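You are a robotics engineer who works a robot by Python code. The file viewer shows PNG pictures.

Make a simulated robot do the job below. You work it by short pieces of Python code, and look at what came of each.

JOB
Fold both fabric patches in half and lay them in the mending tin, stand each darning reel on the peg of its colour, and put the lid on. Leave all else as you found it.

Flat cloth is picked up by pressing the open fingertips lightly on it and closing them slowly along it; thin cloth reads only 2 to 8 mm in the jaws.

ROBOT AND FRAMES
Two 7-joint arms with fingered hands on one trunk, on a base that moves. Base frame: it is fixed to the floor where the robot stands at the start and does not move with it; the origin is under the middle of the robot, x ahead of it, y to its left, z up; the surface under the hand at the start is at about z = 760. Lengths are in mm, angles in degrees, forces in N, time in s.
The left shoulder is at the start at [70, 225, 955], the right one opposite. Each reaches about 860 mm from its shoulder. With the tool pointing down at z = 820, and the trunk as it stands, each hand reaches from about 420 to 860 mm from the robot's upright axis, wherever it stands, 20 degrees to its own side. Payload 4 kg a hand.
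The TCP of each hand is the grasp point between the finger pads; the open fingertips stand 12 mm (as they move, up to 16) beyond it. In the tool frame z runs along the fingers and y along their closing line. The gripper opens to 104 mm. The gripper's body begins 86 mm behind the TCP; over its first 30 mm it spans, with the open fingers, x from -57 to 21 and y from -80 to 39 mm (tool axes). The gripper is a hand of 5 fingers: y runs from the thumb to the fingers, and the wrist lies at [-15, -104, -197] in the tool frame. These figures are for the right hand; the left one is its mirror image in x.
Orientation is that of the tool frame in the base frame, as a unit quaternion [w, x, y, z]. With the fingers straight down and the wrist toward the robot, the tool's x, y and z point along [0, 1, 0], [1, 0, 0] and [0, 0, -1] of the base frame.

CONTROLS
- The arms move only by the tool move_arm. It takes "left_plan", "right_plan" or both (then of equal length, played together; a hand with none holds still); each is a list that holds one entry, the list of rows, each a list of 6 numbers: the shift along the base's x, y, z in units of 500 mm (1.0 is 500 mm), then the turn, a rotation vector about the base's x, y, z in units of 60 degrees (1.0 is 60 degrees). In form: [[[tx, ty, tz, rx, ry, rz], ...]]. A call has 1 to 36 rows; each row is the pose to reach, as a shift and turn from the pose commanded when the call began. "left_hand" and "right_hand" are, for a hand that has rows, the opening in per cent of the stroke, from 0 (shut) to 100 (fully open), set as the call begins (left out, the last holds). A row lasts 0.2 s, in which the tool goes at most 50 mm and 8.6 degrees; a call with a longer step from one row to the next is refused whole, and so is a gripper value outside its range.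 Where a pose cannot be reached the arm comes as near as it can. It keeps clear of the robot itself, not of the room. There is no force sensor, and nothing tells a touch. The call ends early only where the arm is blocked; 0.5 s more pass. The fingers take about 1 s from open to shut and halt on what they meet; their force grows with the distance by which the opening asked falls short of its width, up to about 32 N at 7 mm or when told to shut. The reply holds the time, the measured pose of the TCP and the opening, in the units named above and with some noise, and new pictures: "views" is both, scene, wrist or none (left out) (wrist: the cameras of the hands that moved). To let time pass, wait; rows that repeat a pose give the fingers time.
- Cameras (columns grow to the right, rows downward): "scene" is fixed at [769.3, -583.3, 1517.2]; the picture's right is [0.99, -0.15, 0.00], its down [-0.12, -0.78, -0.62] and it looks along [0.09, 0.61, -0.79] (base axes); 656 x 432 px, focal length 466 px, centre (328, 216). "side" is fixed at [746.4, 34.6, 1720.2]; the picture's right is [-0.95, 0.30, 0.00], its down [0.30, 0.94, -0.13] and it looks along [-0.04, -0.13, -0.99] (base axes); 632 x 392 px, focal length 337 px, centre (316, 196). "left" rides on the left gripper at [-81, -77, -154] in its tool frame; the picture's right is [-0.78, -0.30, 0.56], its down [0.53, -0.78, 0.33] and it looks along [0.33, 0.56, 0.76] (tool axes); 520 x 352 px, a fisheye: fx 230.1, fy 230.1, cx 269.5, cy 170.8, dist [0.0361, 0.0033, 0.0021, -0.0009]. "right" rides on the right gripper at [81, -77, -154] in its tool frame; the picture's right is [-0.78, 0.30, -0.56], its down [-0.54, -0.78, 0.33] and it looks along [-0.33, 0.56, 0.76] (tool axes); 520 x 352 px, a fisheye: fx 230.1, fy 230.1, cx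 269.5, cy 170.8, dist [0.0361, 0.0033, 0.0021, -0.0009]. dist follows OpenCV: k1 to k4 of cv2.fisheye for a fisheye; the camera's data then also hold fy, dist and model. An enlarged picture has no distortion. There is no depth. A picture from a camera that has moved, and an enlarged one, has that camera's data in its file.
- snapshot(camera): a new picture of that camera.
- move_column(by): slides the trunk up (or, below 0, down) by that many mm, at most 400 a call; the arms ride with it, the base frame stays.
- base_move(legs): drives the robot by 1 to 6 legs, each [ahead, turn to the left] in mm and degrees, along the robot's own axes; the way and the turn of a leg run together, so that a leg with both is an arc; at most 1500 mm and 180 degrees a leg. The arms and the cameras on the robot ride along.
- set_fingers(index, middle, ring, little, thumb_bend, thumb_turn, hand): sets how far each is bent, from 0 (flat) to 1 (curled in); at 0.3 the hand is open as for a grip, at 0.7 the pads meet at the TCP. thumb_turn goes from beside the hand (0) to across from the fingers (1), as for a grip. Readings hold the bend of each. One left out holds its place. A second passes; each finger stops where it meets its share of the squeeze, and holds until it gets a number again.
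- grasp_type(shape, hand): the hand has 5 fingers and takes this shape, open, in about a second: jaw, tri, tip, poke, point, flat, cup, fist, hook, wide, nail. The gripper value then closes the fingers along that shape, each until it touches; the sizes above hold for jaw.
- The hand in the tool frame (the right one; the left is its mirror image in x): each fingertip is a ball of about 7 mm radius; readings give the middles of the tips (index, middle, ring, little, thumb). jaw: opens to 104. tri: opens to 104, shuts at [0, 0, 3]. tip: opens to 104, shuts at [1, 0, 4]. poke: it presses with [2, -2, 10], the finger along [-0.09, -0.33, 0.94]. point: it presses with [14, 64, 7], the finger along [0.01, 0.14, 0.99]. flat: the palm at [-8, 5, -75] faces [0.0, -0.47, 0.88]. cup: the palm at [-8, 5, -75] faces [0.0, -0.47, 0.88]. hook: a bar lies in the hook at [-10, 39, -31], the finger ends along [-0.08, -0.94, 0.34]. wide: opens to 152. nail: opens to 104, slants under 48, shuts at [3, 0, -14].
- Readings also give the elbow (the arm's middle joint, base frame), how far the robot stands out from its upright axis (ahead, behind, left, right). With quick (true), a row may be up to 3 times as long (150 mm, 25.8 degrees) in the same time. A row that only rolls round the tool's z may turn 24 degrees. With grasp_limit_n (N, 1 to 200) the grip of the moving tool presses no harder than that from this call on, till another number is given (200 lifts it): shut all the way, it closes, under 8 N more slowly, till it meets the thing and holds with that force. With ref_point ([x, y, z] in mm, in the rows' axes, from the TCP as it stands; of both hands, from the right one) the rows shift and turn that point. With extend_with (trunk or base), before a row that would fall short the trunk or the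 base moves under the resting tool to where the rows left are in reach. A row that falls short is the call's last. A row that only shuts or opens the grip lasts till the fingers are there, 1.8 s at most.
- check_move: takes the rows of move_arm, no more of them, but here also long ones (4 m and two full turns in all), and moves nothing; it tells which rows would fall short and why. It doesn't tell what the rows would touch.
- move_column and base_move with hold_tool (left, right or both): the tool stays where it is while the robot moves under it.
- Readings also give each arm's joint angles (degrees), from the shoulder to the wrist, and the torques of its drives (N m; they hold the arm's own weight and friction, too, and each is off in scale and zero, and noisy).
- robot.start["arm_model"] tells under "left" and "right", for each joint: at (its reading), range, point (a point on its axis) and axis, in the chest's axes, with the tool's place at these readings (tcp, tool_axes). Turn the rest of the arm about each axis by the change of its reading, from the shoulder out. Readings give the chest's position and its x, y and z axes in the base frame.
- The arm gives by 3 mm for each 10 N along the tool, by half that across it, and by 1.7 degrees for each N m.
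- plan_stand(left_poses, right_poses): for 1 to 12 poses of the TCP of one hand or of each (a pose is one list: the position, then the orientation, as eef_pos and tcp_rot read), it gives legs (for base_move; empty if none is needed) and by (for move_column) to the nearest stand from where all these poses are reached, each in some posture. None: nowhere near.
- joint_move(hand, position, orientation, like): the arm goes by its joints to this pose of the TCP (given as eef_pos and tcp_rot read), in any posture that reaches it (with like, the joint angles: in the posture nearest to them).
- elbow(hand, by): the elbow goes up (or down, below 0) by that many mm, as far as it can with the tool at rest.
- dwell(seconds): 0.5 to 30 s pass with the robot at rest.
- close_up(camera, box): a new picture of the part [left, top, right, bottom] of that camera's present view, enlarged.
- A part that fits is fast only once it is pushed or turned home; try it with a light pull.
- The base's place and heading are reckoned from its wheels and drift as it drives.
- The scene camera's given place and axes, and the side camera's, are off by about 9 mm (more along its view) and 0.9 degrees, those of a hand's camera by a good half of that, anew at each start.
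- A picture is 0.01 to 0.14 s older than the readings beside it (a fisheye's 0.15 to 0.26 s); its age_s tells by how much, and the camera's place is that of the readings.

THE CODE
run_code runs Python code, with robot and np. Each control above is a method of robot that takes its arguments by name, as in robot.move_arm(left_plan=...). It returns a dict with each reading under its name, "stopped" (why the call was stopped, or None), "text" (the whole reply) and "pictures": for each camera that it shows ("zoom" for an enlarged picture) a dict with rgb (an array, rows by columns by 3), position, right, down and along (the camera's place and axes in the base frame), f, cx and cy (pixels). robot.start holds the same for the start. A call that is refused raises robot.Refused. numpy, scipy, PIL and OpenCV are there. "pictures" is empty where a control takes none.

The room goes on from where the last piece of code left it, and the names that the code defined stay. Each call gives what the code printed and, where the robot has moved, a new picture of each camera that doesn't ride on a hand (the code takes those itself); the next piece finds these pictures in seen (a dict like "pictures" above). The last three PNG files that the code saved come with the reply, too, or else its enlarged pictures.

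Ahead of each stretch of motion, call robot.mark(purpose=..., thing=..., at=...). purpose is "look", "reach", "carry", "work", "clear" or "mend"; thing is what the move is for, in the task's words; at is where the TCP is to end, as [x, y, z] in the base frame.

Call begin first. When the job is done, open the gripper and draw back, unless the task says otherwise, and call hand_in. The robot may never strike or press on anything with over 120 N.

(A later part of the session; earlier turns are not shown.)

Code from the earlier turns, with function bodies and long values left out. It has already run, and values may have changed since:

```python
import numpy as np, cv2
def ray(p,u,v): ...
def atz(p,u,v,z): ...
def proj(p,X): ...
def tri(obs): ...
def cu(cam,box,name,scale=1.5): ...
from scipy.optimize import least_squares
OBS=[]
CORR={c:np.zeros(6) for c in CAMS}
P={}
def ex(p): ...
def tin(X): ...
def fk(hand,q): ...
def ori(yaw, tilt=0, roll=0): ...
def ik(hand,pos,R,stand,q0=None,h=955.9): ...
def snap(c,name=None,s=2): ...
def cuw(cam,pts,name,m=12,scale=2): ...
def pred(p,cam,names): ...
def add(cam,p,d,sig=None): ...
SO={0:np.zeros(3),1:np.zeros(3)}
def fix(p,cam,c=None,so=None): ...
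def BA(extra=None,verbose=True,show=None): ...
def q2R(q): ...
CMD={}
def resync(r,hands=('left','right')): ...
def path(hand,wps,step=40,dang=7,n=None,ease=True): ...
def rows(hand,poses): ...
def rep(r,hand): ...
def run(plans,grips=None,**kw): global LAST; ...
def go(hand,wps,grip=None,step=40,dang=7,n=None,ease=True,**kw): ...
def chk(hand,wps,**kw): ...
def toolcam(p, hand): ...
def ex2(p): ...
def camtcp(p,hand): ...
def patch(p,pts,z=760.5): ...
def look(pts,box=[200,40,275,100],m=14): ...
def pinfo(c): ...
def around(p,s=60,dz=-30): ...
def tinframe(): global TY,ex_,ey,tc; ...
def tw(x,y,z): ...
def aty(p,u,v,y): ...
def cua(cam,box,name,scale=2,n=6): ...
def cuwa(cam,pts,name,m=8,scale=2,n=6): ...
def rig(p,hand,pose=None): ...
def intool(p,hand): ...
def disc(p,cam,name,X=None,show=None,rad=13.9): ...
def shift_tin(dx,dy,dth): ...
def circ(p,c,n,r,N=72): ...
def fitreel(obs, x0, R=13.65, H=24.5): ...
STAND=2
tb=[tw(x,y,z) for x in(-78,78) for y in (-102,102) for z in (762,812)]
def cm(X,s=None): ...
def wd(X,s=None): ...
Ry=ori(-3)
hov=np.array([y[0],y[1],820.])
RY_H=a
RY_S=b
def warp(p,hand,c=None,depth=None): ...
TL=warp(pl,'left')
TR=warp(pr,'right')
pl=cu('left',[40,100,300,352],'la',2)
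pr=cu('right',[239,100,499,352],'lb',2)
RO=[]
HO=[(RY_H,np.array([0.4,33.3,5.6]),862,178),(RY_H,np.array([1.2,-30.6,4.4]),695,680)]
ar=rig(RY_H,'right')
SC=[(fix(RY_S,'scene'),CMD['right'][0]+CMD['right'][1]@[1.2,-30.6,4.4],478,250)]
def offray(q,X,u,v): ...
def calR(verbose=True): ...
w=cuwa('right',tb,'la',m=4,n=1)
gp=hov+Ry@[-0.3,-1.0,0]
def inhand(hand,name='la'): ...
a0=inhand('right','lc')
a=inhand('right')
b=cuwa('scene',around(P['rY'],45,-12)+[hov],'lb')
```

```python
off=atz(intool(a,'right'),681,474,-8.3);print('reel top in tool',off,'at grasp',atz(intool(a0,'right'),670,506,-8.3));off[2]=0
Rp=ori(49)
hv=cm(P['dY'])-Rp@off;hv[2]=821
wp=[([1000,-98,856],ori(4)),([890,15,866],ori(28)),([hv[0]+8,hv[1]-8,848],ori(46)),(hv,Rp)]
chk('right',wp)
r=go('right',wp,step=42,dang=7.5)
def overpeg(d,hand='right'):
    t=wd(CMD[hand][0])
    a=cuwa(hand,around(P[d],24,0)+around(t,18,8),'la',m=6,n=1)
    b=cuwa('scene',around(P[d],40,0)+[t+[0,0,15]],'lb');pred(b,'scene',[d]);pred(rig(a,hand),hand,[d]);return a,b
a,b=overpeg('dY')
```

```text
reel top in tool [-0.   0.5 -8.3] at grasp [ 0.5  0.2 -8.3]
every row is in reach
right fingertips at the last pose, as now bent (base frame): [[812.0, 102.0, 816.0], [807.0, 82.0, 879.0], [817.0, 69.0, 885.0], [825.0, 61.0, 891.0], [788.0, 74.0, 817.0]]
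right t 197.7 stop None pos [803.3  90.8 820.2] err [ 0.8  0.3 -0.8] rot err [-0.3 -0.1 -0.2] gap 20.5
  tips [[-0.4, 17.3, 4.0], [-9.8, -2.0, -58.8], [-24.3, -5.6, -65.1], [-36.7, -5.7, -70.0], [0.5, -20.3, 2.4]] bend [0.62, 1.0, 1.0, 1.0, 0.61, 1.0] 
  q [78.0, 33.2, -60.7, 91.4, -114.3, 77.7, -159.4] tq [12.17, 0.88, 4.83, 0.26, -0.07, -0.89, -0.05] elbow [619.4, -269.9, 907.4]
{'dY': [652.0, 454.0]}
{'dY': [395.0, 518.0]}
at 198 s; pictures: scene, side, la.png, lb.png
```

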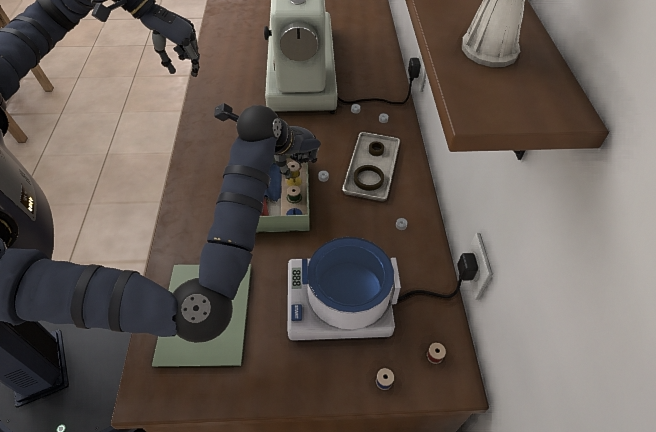

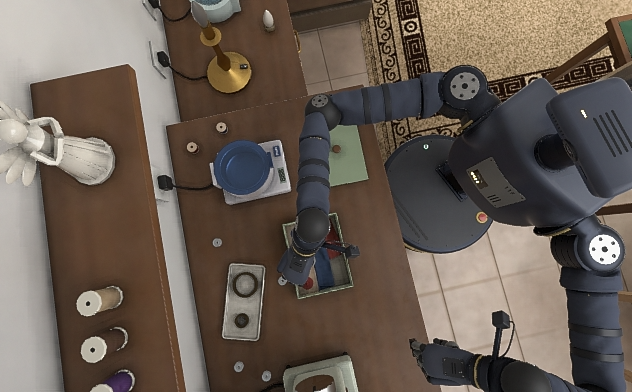

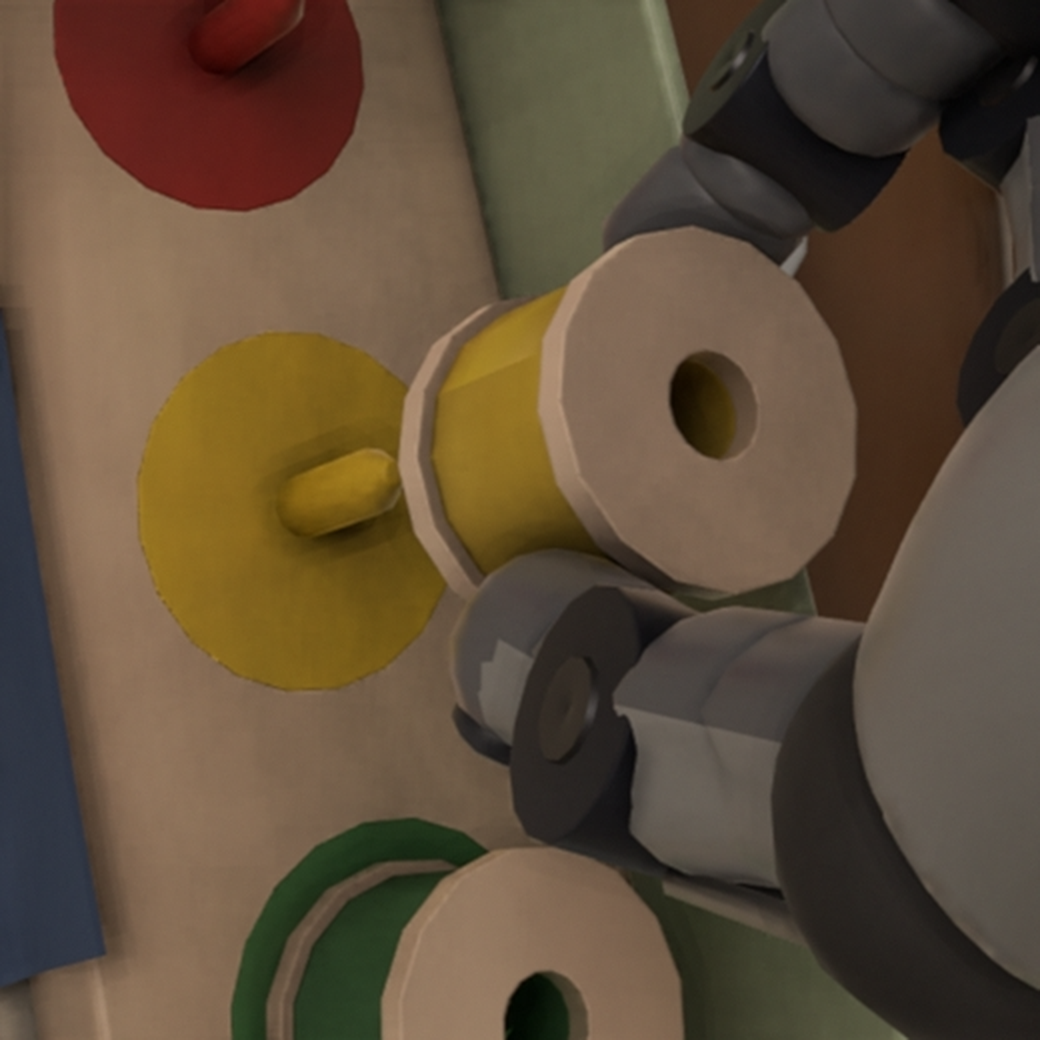

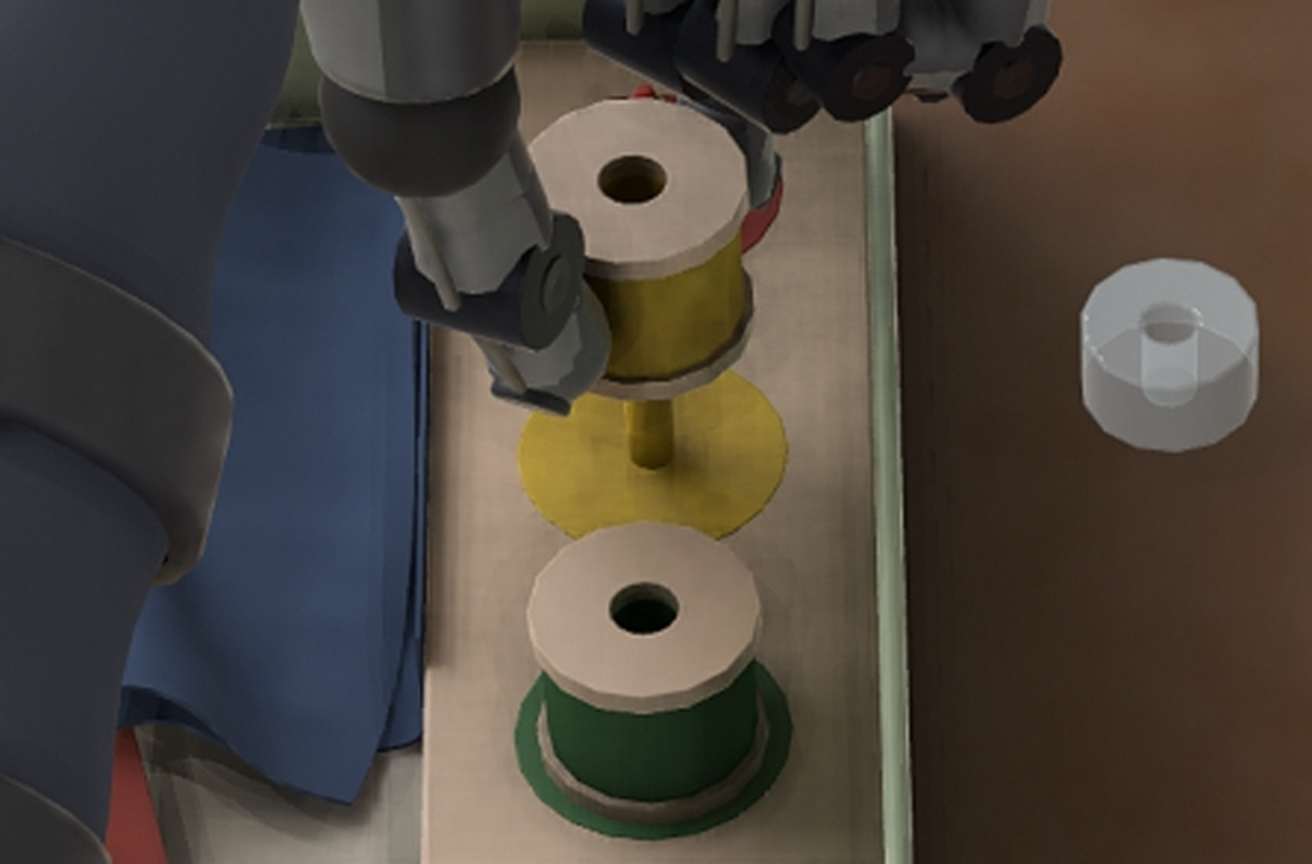

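```python
print(a.get('age_s'),b.get('age_s'))
a,b=overpeg('dY');print(a.get('age_s'),b.get('age_s'),camtcp(a,'right')[0],CMD['right'][0])
```

```text
0.254 0.056
{'dY': [652.0, 454.0]}
{'dY': [395.0, 518.0]}
0.254 0.056 [803.1  90.3 819.9] [802.5  90.5 821. ]
at 198 s; pictures: la.png, lb.png
```

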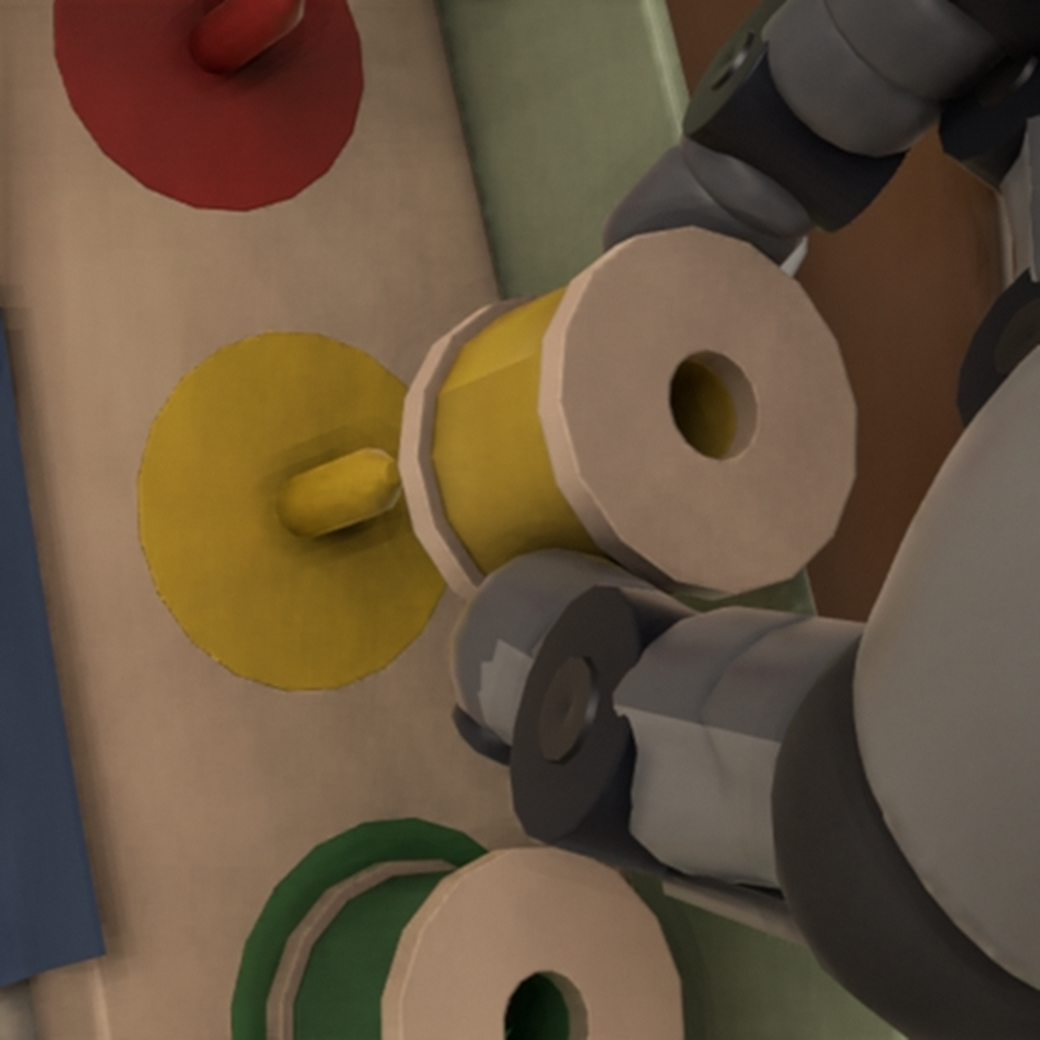

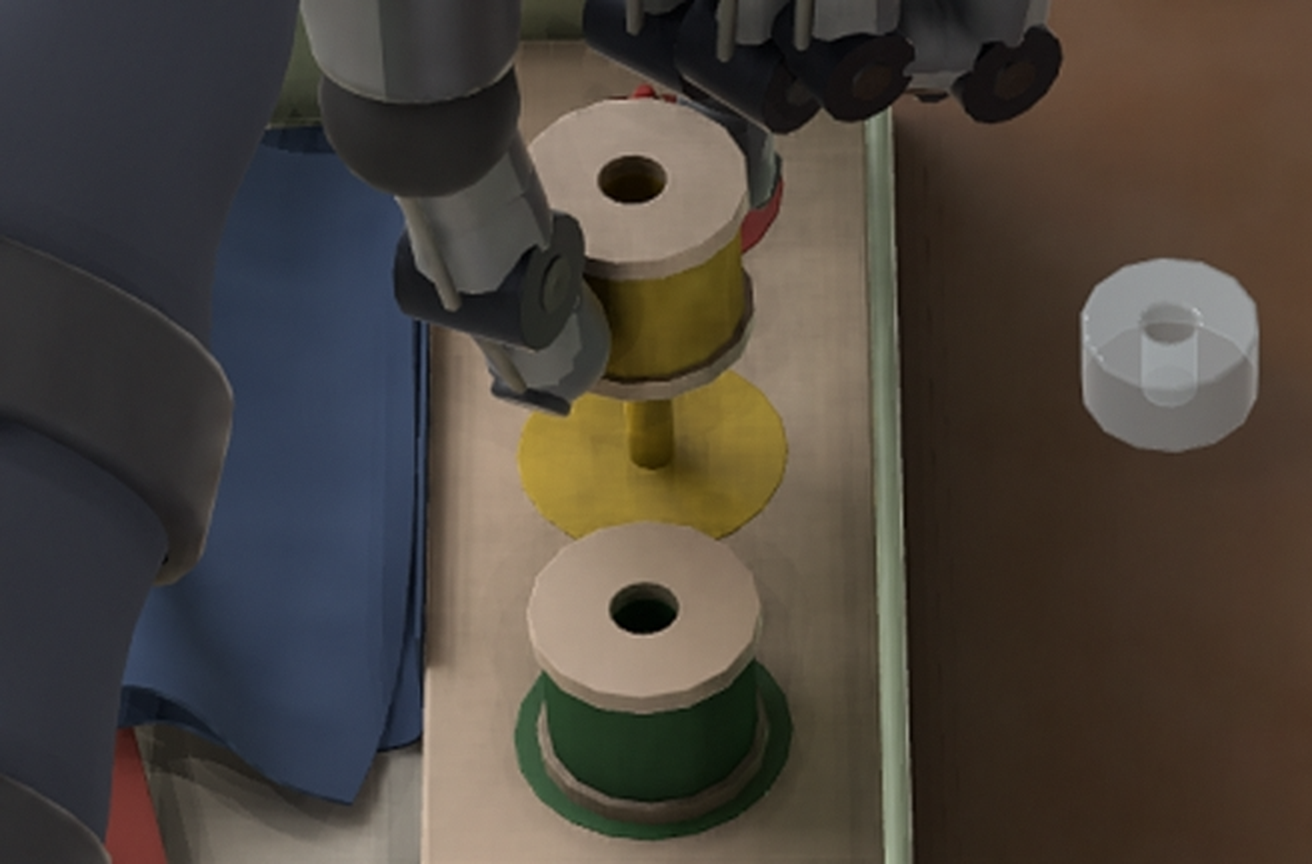

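```python
Bq=fix(b,'scene')
for z in (828.3,829.3,830.3): print(z,atz(Bq,632,180,z)-P['dY'])
print('green top',atz(Bq,644,608,803.3)-P['dG'])
print('in tool',atz(intool(a,'right'),714,405,-8.3))
C,rad,inl,uv=disc(rig(a,'right'),'right','dY',X=atz(fix(rig(a,'right'),'right'),305,510,778.8),rad=16.3);print(C-P['dY'],rad,inl,uv)
bot,n=fitreel([(Bq,0,[(645,400),(600,394),(700,386),(738,357),(753,318)]),(Bq,24.5,[(748,180),(632,99),(560,118),(700,113),(640,264),(715,238)]),(Bq,24.5,[(597,180),(667,180),(632,155),(632,204)],4.05),
  (fix(rig(a,'right'),'right'),24.5,[(670,400),(758,412),(706,350),(720,461)],4.05),(fix(rig(a,'right'),'right'),0,[(399,465),(407,400),(420,540),(448,588),(490,305)])],P['dY']+[0,0,25]);print(bot-P['dY'])
```

```text
828.3 [-0.4 -0.6 49.5]
829.3 [-0.5 -1.5 50.5]
830.3 [-0.5 -2.5 51.5]
green top [-0.1 -1.3 24.6]
in tool [ 0.2  0.5 -8.3]
[-8.9  3.2 -0. ] 15.937965265766943 0.8222222222222222 [303.1 506.8]
bottom [802.3  92.6 803.6] top [802.2  92.  828.1] tilt deg [-0.3 -1.3] rms 0.3
[ 0.1  0.3 24.8]
at 198 s; pictures: none, as the robot has not moved
```

```python
p2=hv+[0.2,0.3,0];p2[2]=800
r=go('right',[(p2,Rp)],step=6.5)
a,b=overpeg('dY')
```

```text
right t 199.0 stop None pos [802.5  89.5 799.2] err [-0.2 -1.3 -0.8] rot err [-0.2  0.1  0.1] gap 20.4
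  tips [[-0.4, 17.3, 4.0], [-9.8, -2.0, -58.8], [-24.3, -5.6, -65.1], [-36.7, -5.7, -70.0], [0.5, -20.3, 2.4]] bend [0.62, 1.0, 1.0, 1.0, 0.61, 1.0] 
  q [75.9, 33.7, -61.5, 91.7, -115.3, 75.4, -159.8] tq [11.68, 1.15, 4.88, 0.0, -0.14, -0.73, -0.19] elbow [618.0, -270.0, 896.5]
{'dY': [652.0, 427.0]}
{'dY': [451.0, 498.0]}
at 199 s; pictures: scene, side, la.png, lb.png
```

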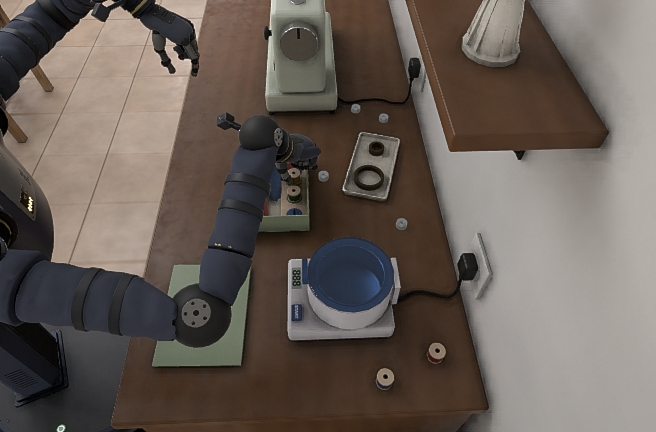

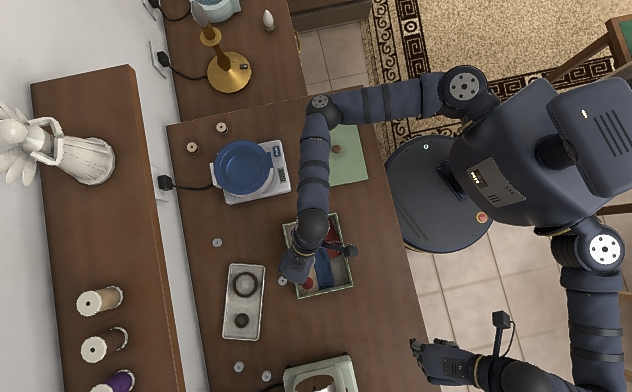

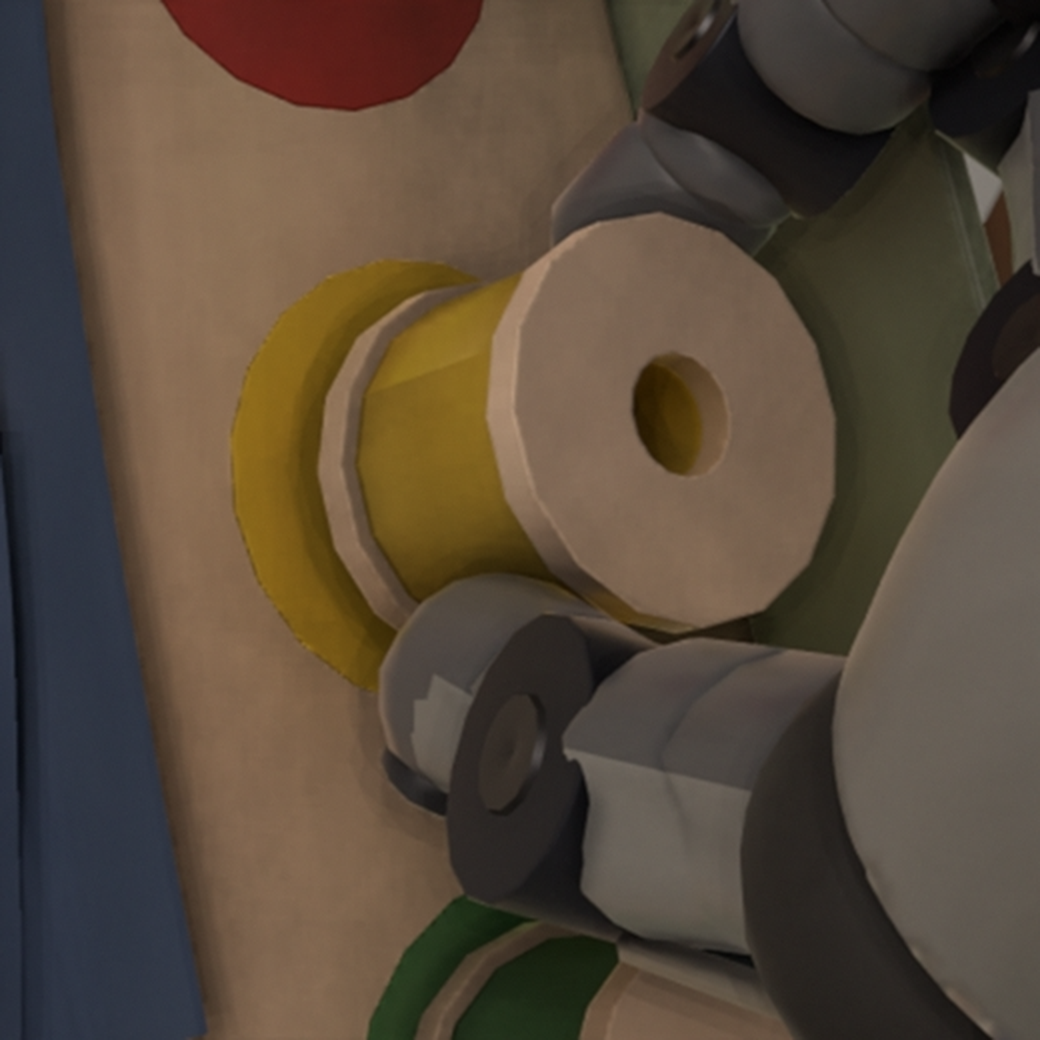

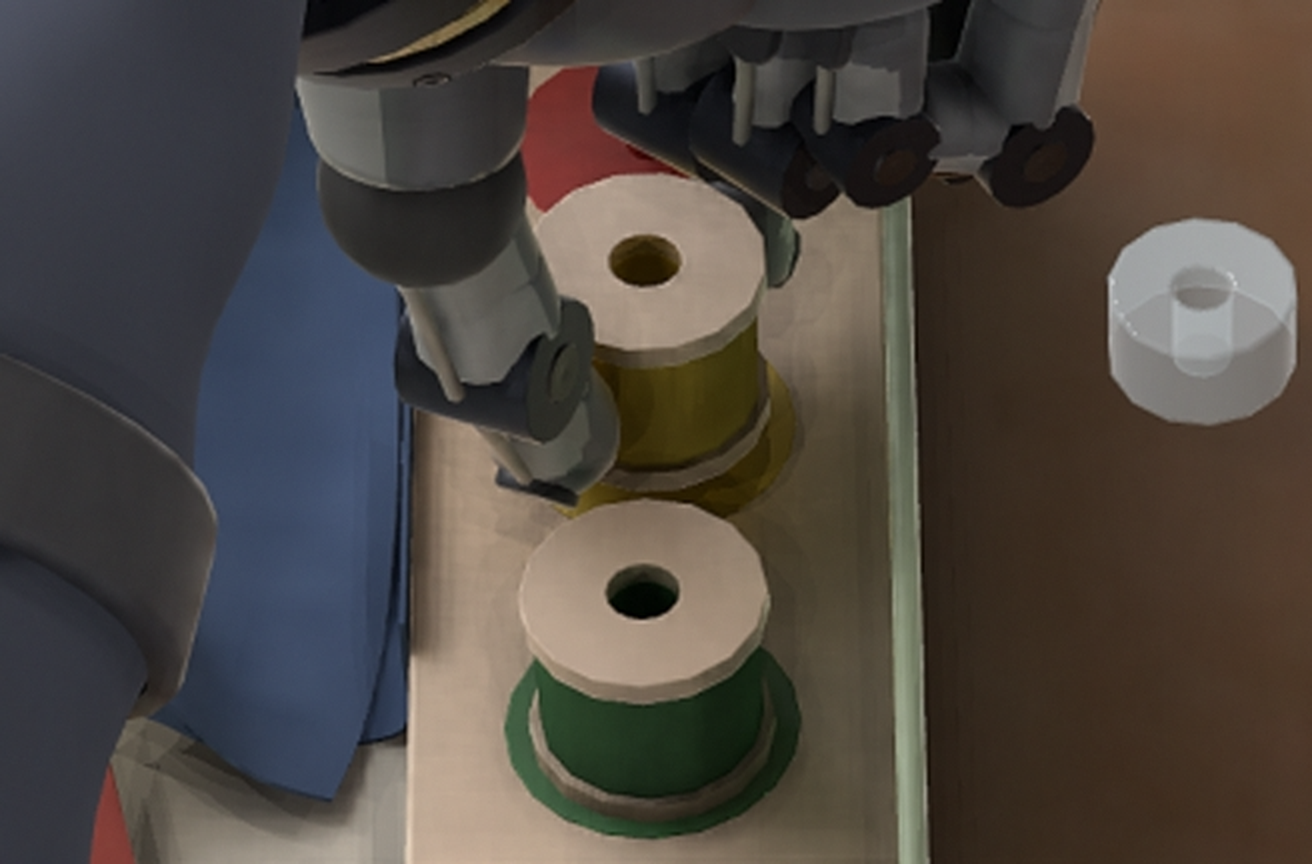

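```python
robot.mark(purpose='clear',thing='yellow darning reel',at=[p2[0],p2[1],845])
p3=p2-[0,0,1.5]
r=run({'right':[(p3,Rp)]*3},{'right':30})
r=go('right',[(p3+[0,0,36],Rp)],step=20,ease=False)
y=cm(P['rR']);Ry=ori(-20);hov=np.array([y[0]-1,y[1],818.])
robot.mark(purpose='reach',thing='red darning reel',at=[y[0],y[1],780])
wp=[([815,60,880],ori(42)),([880,-100,920],ori(18)),([965,-275,915],ori(-10)),([y[0]-3,y[1]+2,860],ori(-19)),(hov,Ry)]
chk('right',wp)
ps=path('right',wp,step=44,dang=7.5);ps.append(ps[-1])
r=run({'right':ps},{'right':44})
def overreel(k):
    t=wd(CMD['right'][0])
    a=cuwa('right',around(P[k],30,-12)+[t],'la',m=22,n=1);pred(rig(a,'right'),'right',[k])
    b=cuwa('scene',around(P[k],45,-12)+[t],'lb');pred(b,'scene',[k]);return a,b
a,b=overreel('rR')
c=cuwa('side',tb,'lc',m=3)
```

```text
right t 200.0 stop None pos [802.1  89.5 797.9] err [-0.6 -1.3 -0.6] rot err [-0.3 -0.   0.3] gap 29.1
  tips [[0.2, 22.0, 5.0], [-8.3, -2.7, -57.6], [-24.7, -6.6, -63.8], [-37.7, -5.5, -68.5], [0.3, -25.5, 2.8]] bend [0.57, 1.0, 1.0, 1.0, 0.57, 1.0] 
  q [75.8, 33.8, -61.6, 91.8, -115.4, 75.3, -159.7] tq [12.02, 0.87, 4.72, 0.48, -0.03, -0.79, -0.12] elbow [613.3, -272.1, 894.2]
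right t 200.9 stop None pos [803.4  89.2 832.9] err [ 0.7 -1.6 -1.6] rot err [-0.3 -0.   0.3] gap 29.4
  tips [[0.3, 22.2, 4.9], [-8.5, -3.2, -47.8], [-25.3, -6.8, -56.2], [-37.4, -8.1, -62.5], [-0.2, -23.9, 2.7]] bend [0.57, 0.94, 0.95, 0.97, 0.58, 1.0] 
  q [79.6, 33.0, -60.5, 90.4, -112.8, 78.6, -160.2] tq [11.94, -0.02, 4.62, 0.17, -0.09, -0.83, -0.09] elbow [619.7, -265.8, 915.0]
every row is in reach
right fingertips at the last pose, as now bent (base frame): [[1025.0, -338.0, 812.0], [998.0, -337.0, 865.0], [988.0, -351.0, 873.0], [983.0, -362.0, 879.0], [981.0, -322.0, 814.0]]
right t 205.1 stop None pos [1003.7 -329.8  818.7] err [-1.  -1.3  0.7] rot err [0.2 0.4 0.3] gap 44.8
  tips [[-0.4, 30.5, 4.1], [-8.5, -4.2, -47.3], [-25.3, -6.8, -56.2], [-36.2, -8.8, -61.6], [-0.3, -30.6, 3.6]] bend [0.52, 0.93, 0.95, 0.96, 0.54, 1.0] 
  q [85.5, 49.5, -62.3, 46.6, -128.1, 72.9, -148.5] tq [12.03, 0.61, 2.93, 0.65, -0.13, -0.84, -0.15] elbow [589.6, -352.9, 946.7]
{'rR': [626.0, 488.0]}
{'rR': [662.0, 383.0]}
at 205 s; pictures: scene, side, la.png, lb.png, lc.png
```

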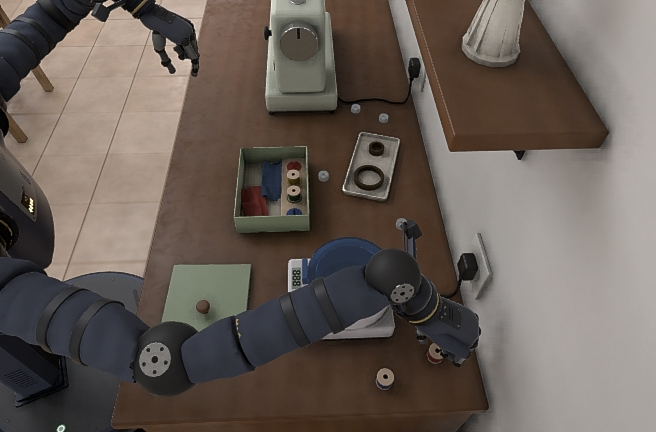

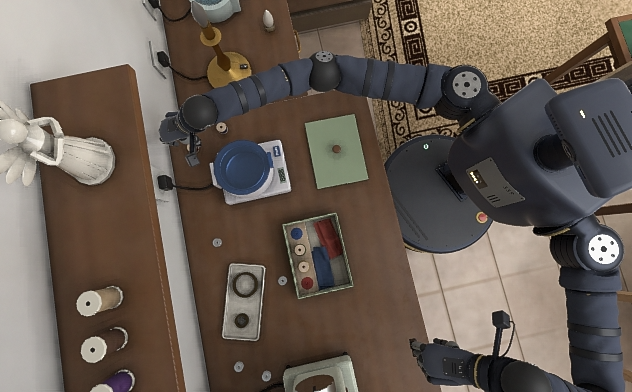

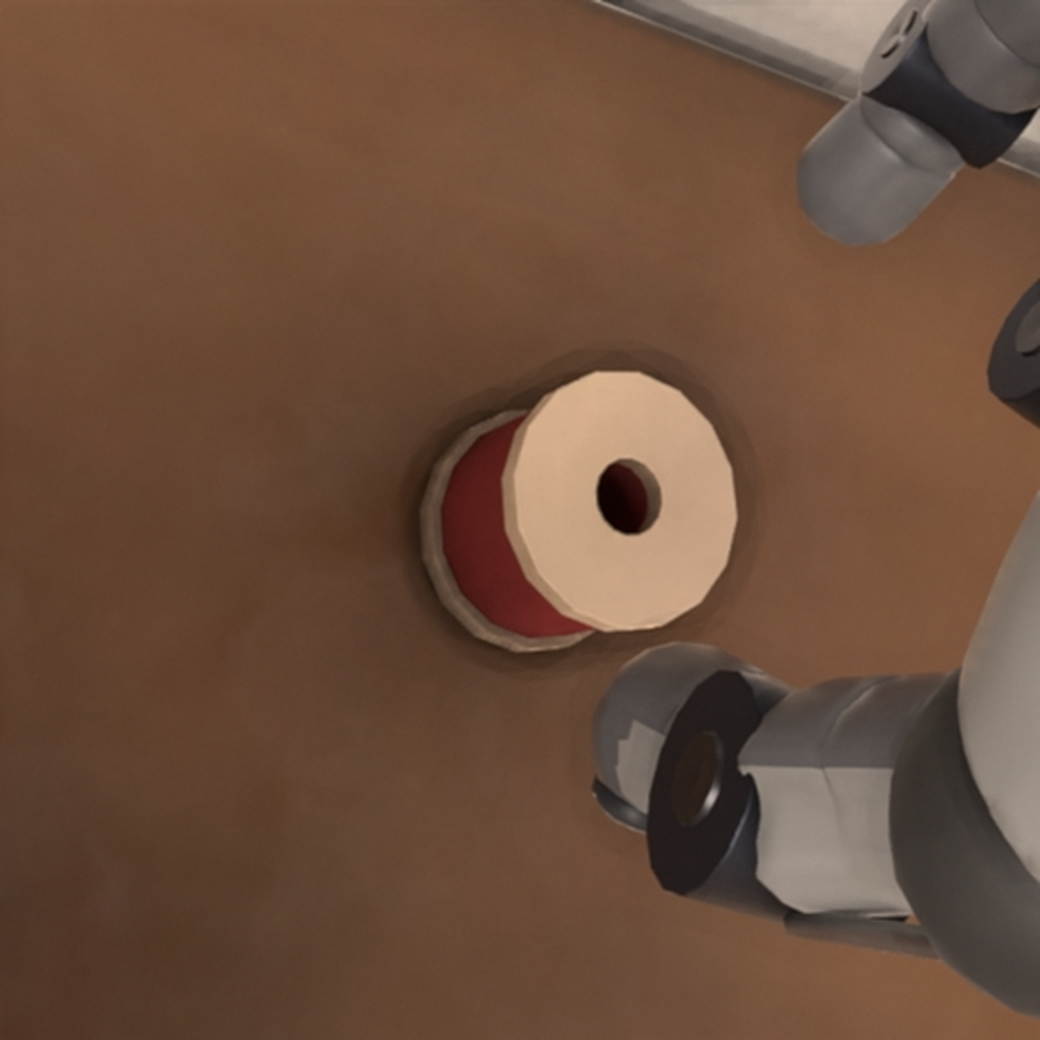

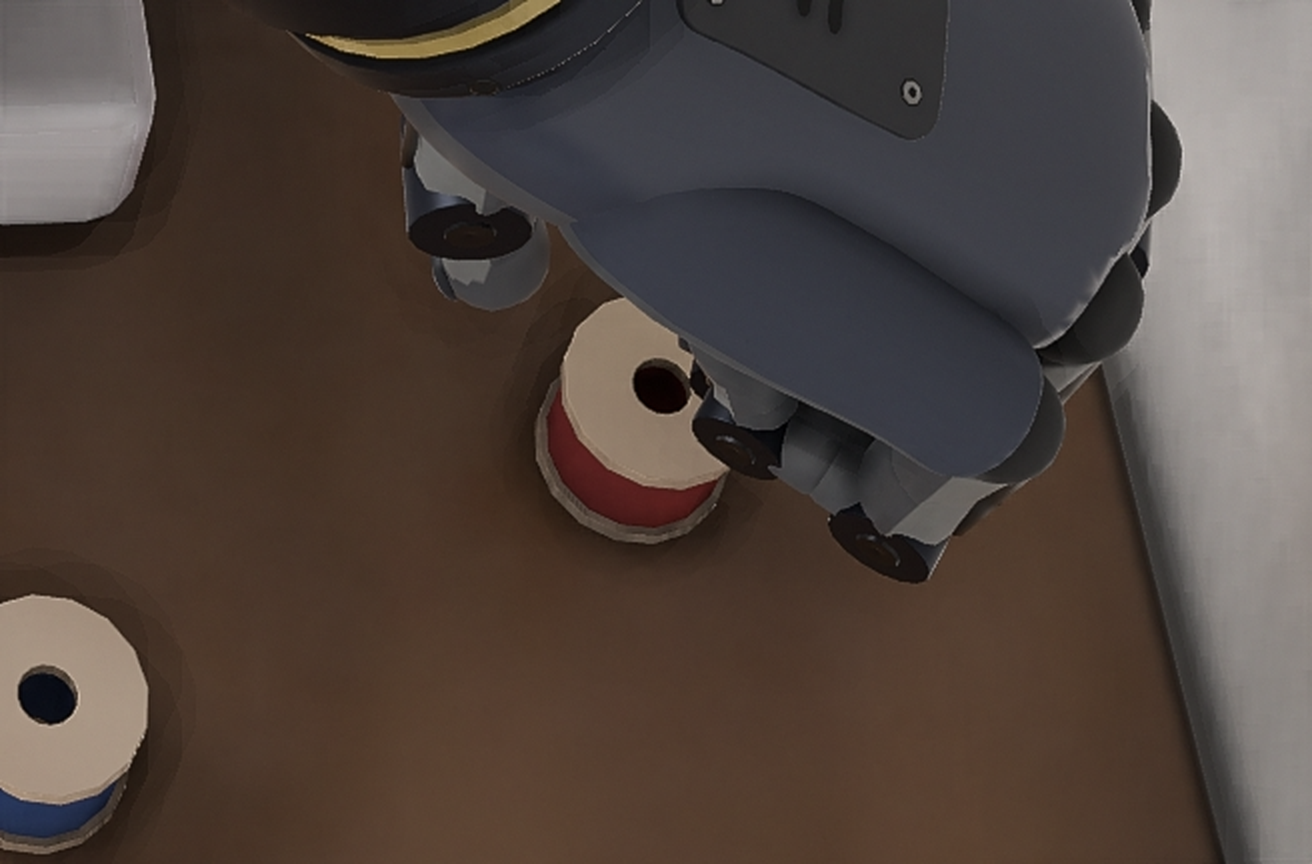

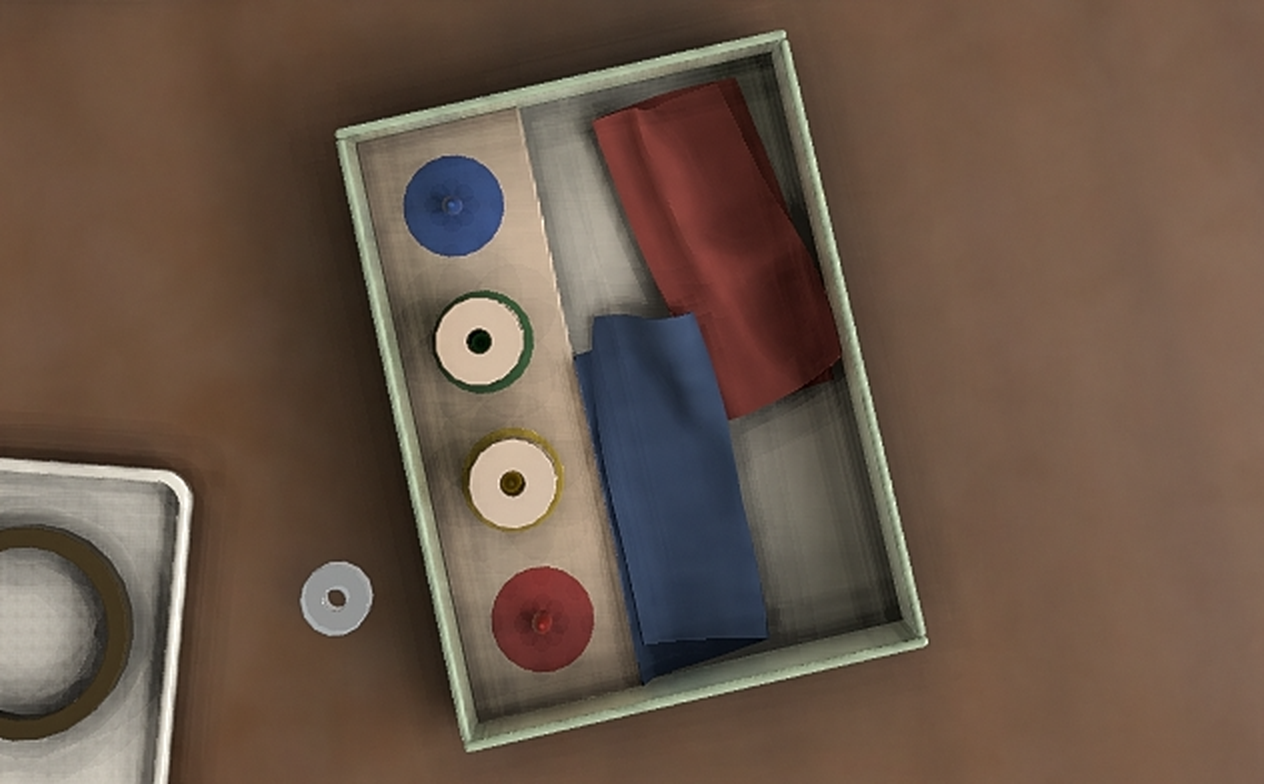

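```python
for n in ['dR','dB']:
    C,rad,inl,uv=disc(c,'side',n,rad=16.5);print(n,np.round(C-P[n],2).tolist(),round(rad,2),round(inl,2))
o=atz(intool(a,'right'),629,496,818.3-784.6);print('reel in tool',o)
o[2]=0
gp=hov+Ry@o;gp[2]=779.5
r=go('right',[(gp+[0,0,22],Ry),(gp,Ry)],step=18)
r=run({'right':[CMD['right']]},{'right':0},grasp_limit_n=15)
a0=inhand('right','lc')
robot.mark(purpose='carry',thing='red darning reel',at=[*P['dR'][:2],809])
r=go('right',[(gp+[0,0,45],Ry)],step=22)
a=inhand('right')
```

```text
dR [-0.12, 0.05, 0.0] 16.6 0.99
dB [-0.03, 0.27, 0.0] 16.47 1.0
reel in tool [-0.8  0.7 33.7]
right t 206.1 stop None pos [1004.2 -330.3  779.8] err [-0.9 -0.8  0.3] rot err [0.1 0.2 0.3] gap 44.8
  tips [[-0.4, 30.5, 4.1], [-8.5, -4.2, -47.3], [-25.3, -6.8, -56.2], [-36.2, -8.8, -61.6], [-0.3, -30.6, 3.6]] bend [0.52, 0.93, 0.95, 0.96, 0.54, 1.0] 
  q [81.2, 50.2, -62.7, 47.6, -127.8, 69.0, -146.5] tq [11.54, 1.76, 3.02, 0.6, -0.14, -0.81, -0.1] elbow [589.8, -359.2, 928.9]
right t 207.8 stop None pos [1004.3 -329.8  779.9] err [-0.8 -0.3  0.4] rot err [0.1 0.2 0.3] gap 25.5
  tips [[0.4, 19.7, 3.4], [-7.8, -4.2, -52.0], [-24.9, -7.2, -59.8], [-36.4, -8.1, -66.3], [-0.1, -17.5, 2.4]] bend [0.6, 0.96, 0.98, 0.99, 0.61, 1.0] 
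  q [81.2, 50.1, -62.7, 47.6, -127.8, 69.0, -146.5] tq [11.69, 2.18, 3.03, 0.88, -0.16, -0.71, -0.1] elbow [589.8, -359.2, 928.9]
right t 209.4 stop None pos [1004.1 -330.7  823.2] err [-1.  -1.2 -1.3] rot err [0.2 0.4 0.3] gap 25.2
  tips [[0.4, 19.7, 3.4], [-8.0, -1.8, -57.8], [-25.5, -5.0, -64.7], [-36.9, -5.9, -70.4], [-0.6, -16.7, 3.2]] bend [0.6, 1.0, 1.0, 1.0, 0.62, 1.0] 
  q [86.6, 49.2, -62.9, 45.9, -127.8, 73.2, -149.0] tq [11.57, 1.16, 2.87, 1.19, -0.12, -0.82, -0.05] elbow [590.5, -351.2, 949.9]
at 209 s; pictures: scene, side, lc.png, la.png
```

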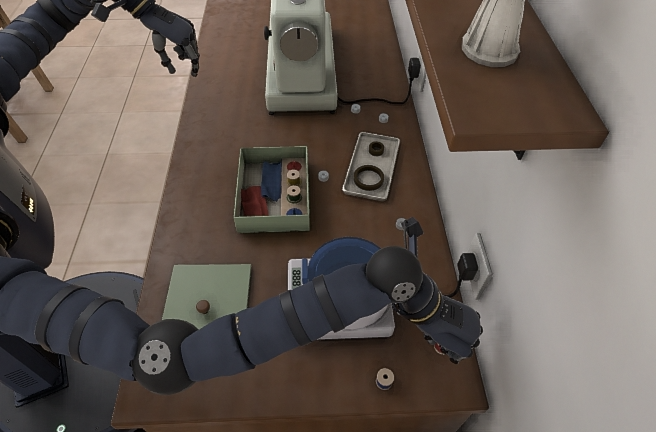

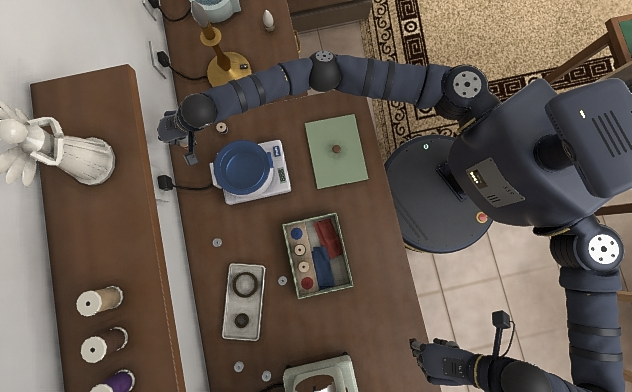

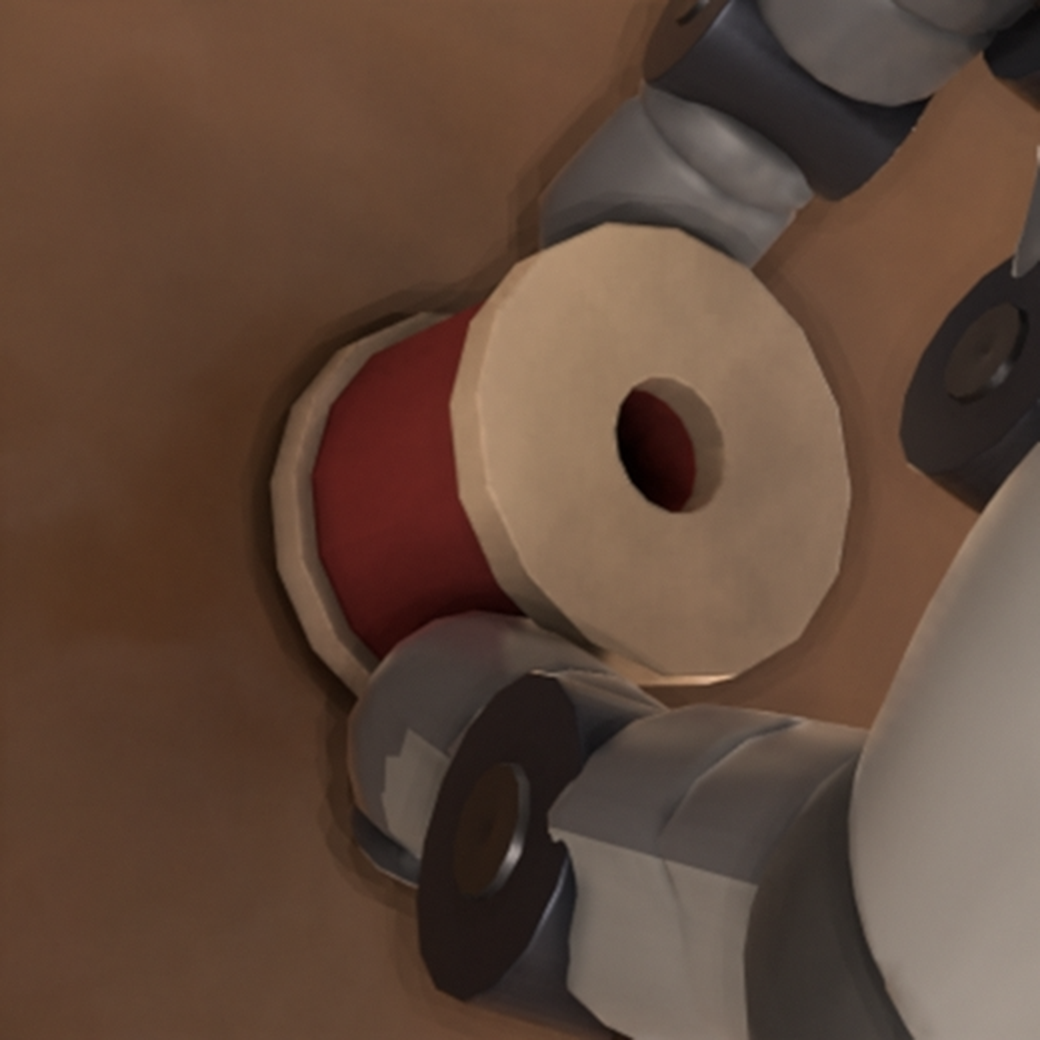

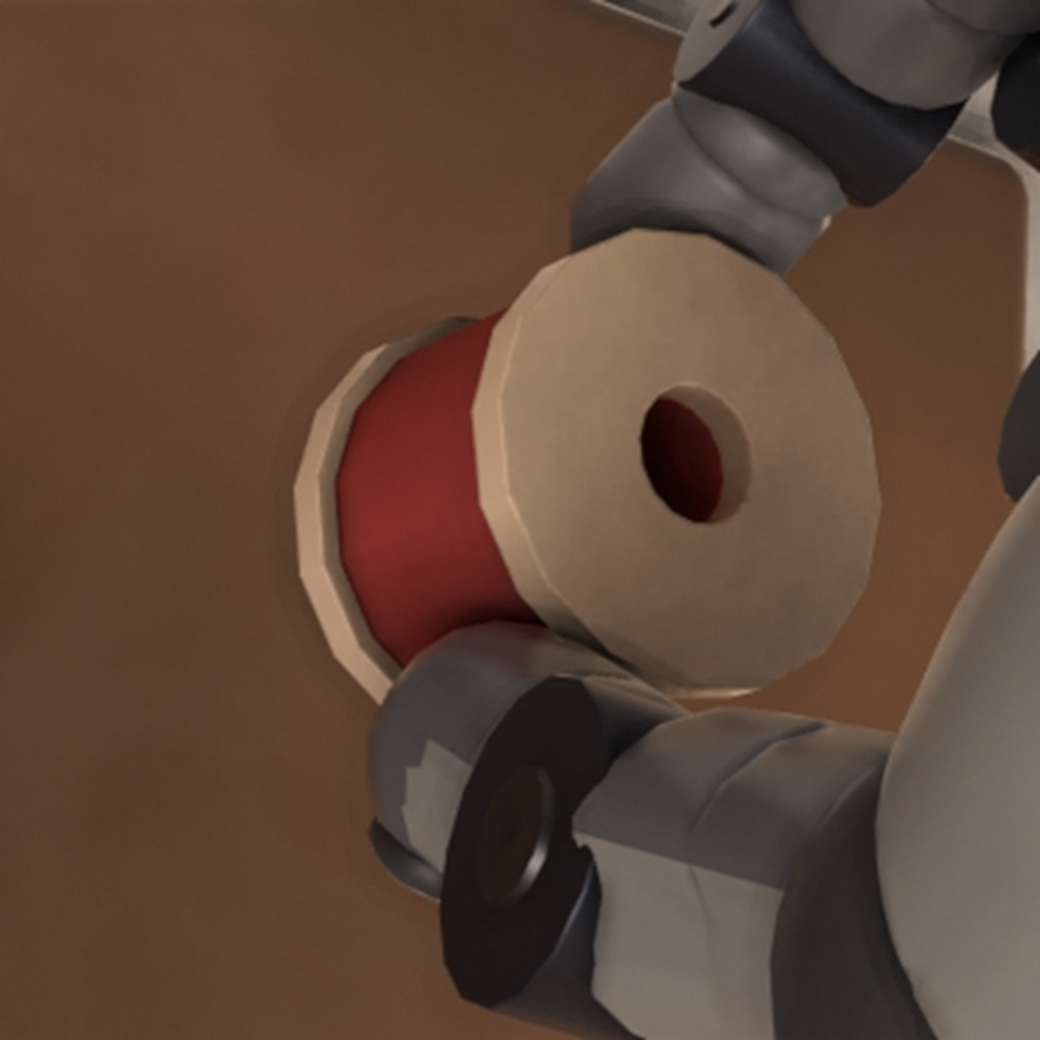

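```python
off=atz(intool(a,'right'),696,452,-5.0);print('reel top in tool',off,'at grasp',atz(intool(a0,'right'),670,444,-5.0));off[2]=0
Rp=ori(TY+45)
hv=cm(P['dR'])-Rp@off;hv[2]=822.5
wp=[([995,-315,880],ori(-17)),([945,-215,918],ori(-3)),([860,0,905],ori(24)),([hv[0]+5,hv[1]-12,856],ori(38)),(hv,Rp)]
chk('right',wp)
ps=path('right',wp,step=44,dang=7.5);ps.append(ps[-1])
r=run({'right':ps})
a,b=overpeg('dR')
```

```text
reel top in tool [-1.4  4.  -5. ] at grasp [-1.1  4.4 -5. ]
every row is in reach
right fingertips at the last pose, as now bent (base frame): [[817.0, 147.0, 819.0], [805.0, 127.0, 880.0], [814.0, 112.0, 887.0], [821.0, 102.0, 892.0], [789.0, 123.0, 819.0]]
right t 214.2 stop None pos [802.  135.2 822.1] err [-1.  -0.3 -0.4] rot err [-0.3 -0.   0.2] gap 25.2
  tips [[0.8, 19.0, 2.8], [-8.0, -1.8, -57.8], [-25.5, -5.0, -64.7], [-36.9, -5.9, -70.4], [-0.5, -17.0, 1.6]] bend [0.6, 1.0, 1.0, 1.0, 0.62, 1.0] 
  q [80.2, 25.6, -63.7, 87.7, -121.8, 80.2, -147.0] tq [12.35, -0.67, 4.51, 0.16, -0.26, -0.85, -0.13] elbow [628.7, -224.7, 913.8]
{'dR': [650.0, 469.0]}
{'dR': [397.0, 516.0]}
at 214 s; pictures: scene, side, la.png, lb.png
```

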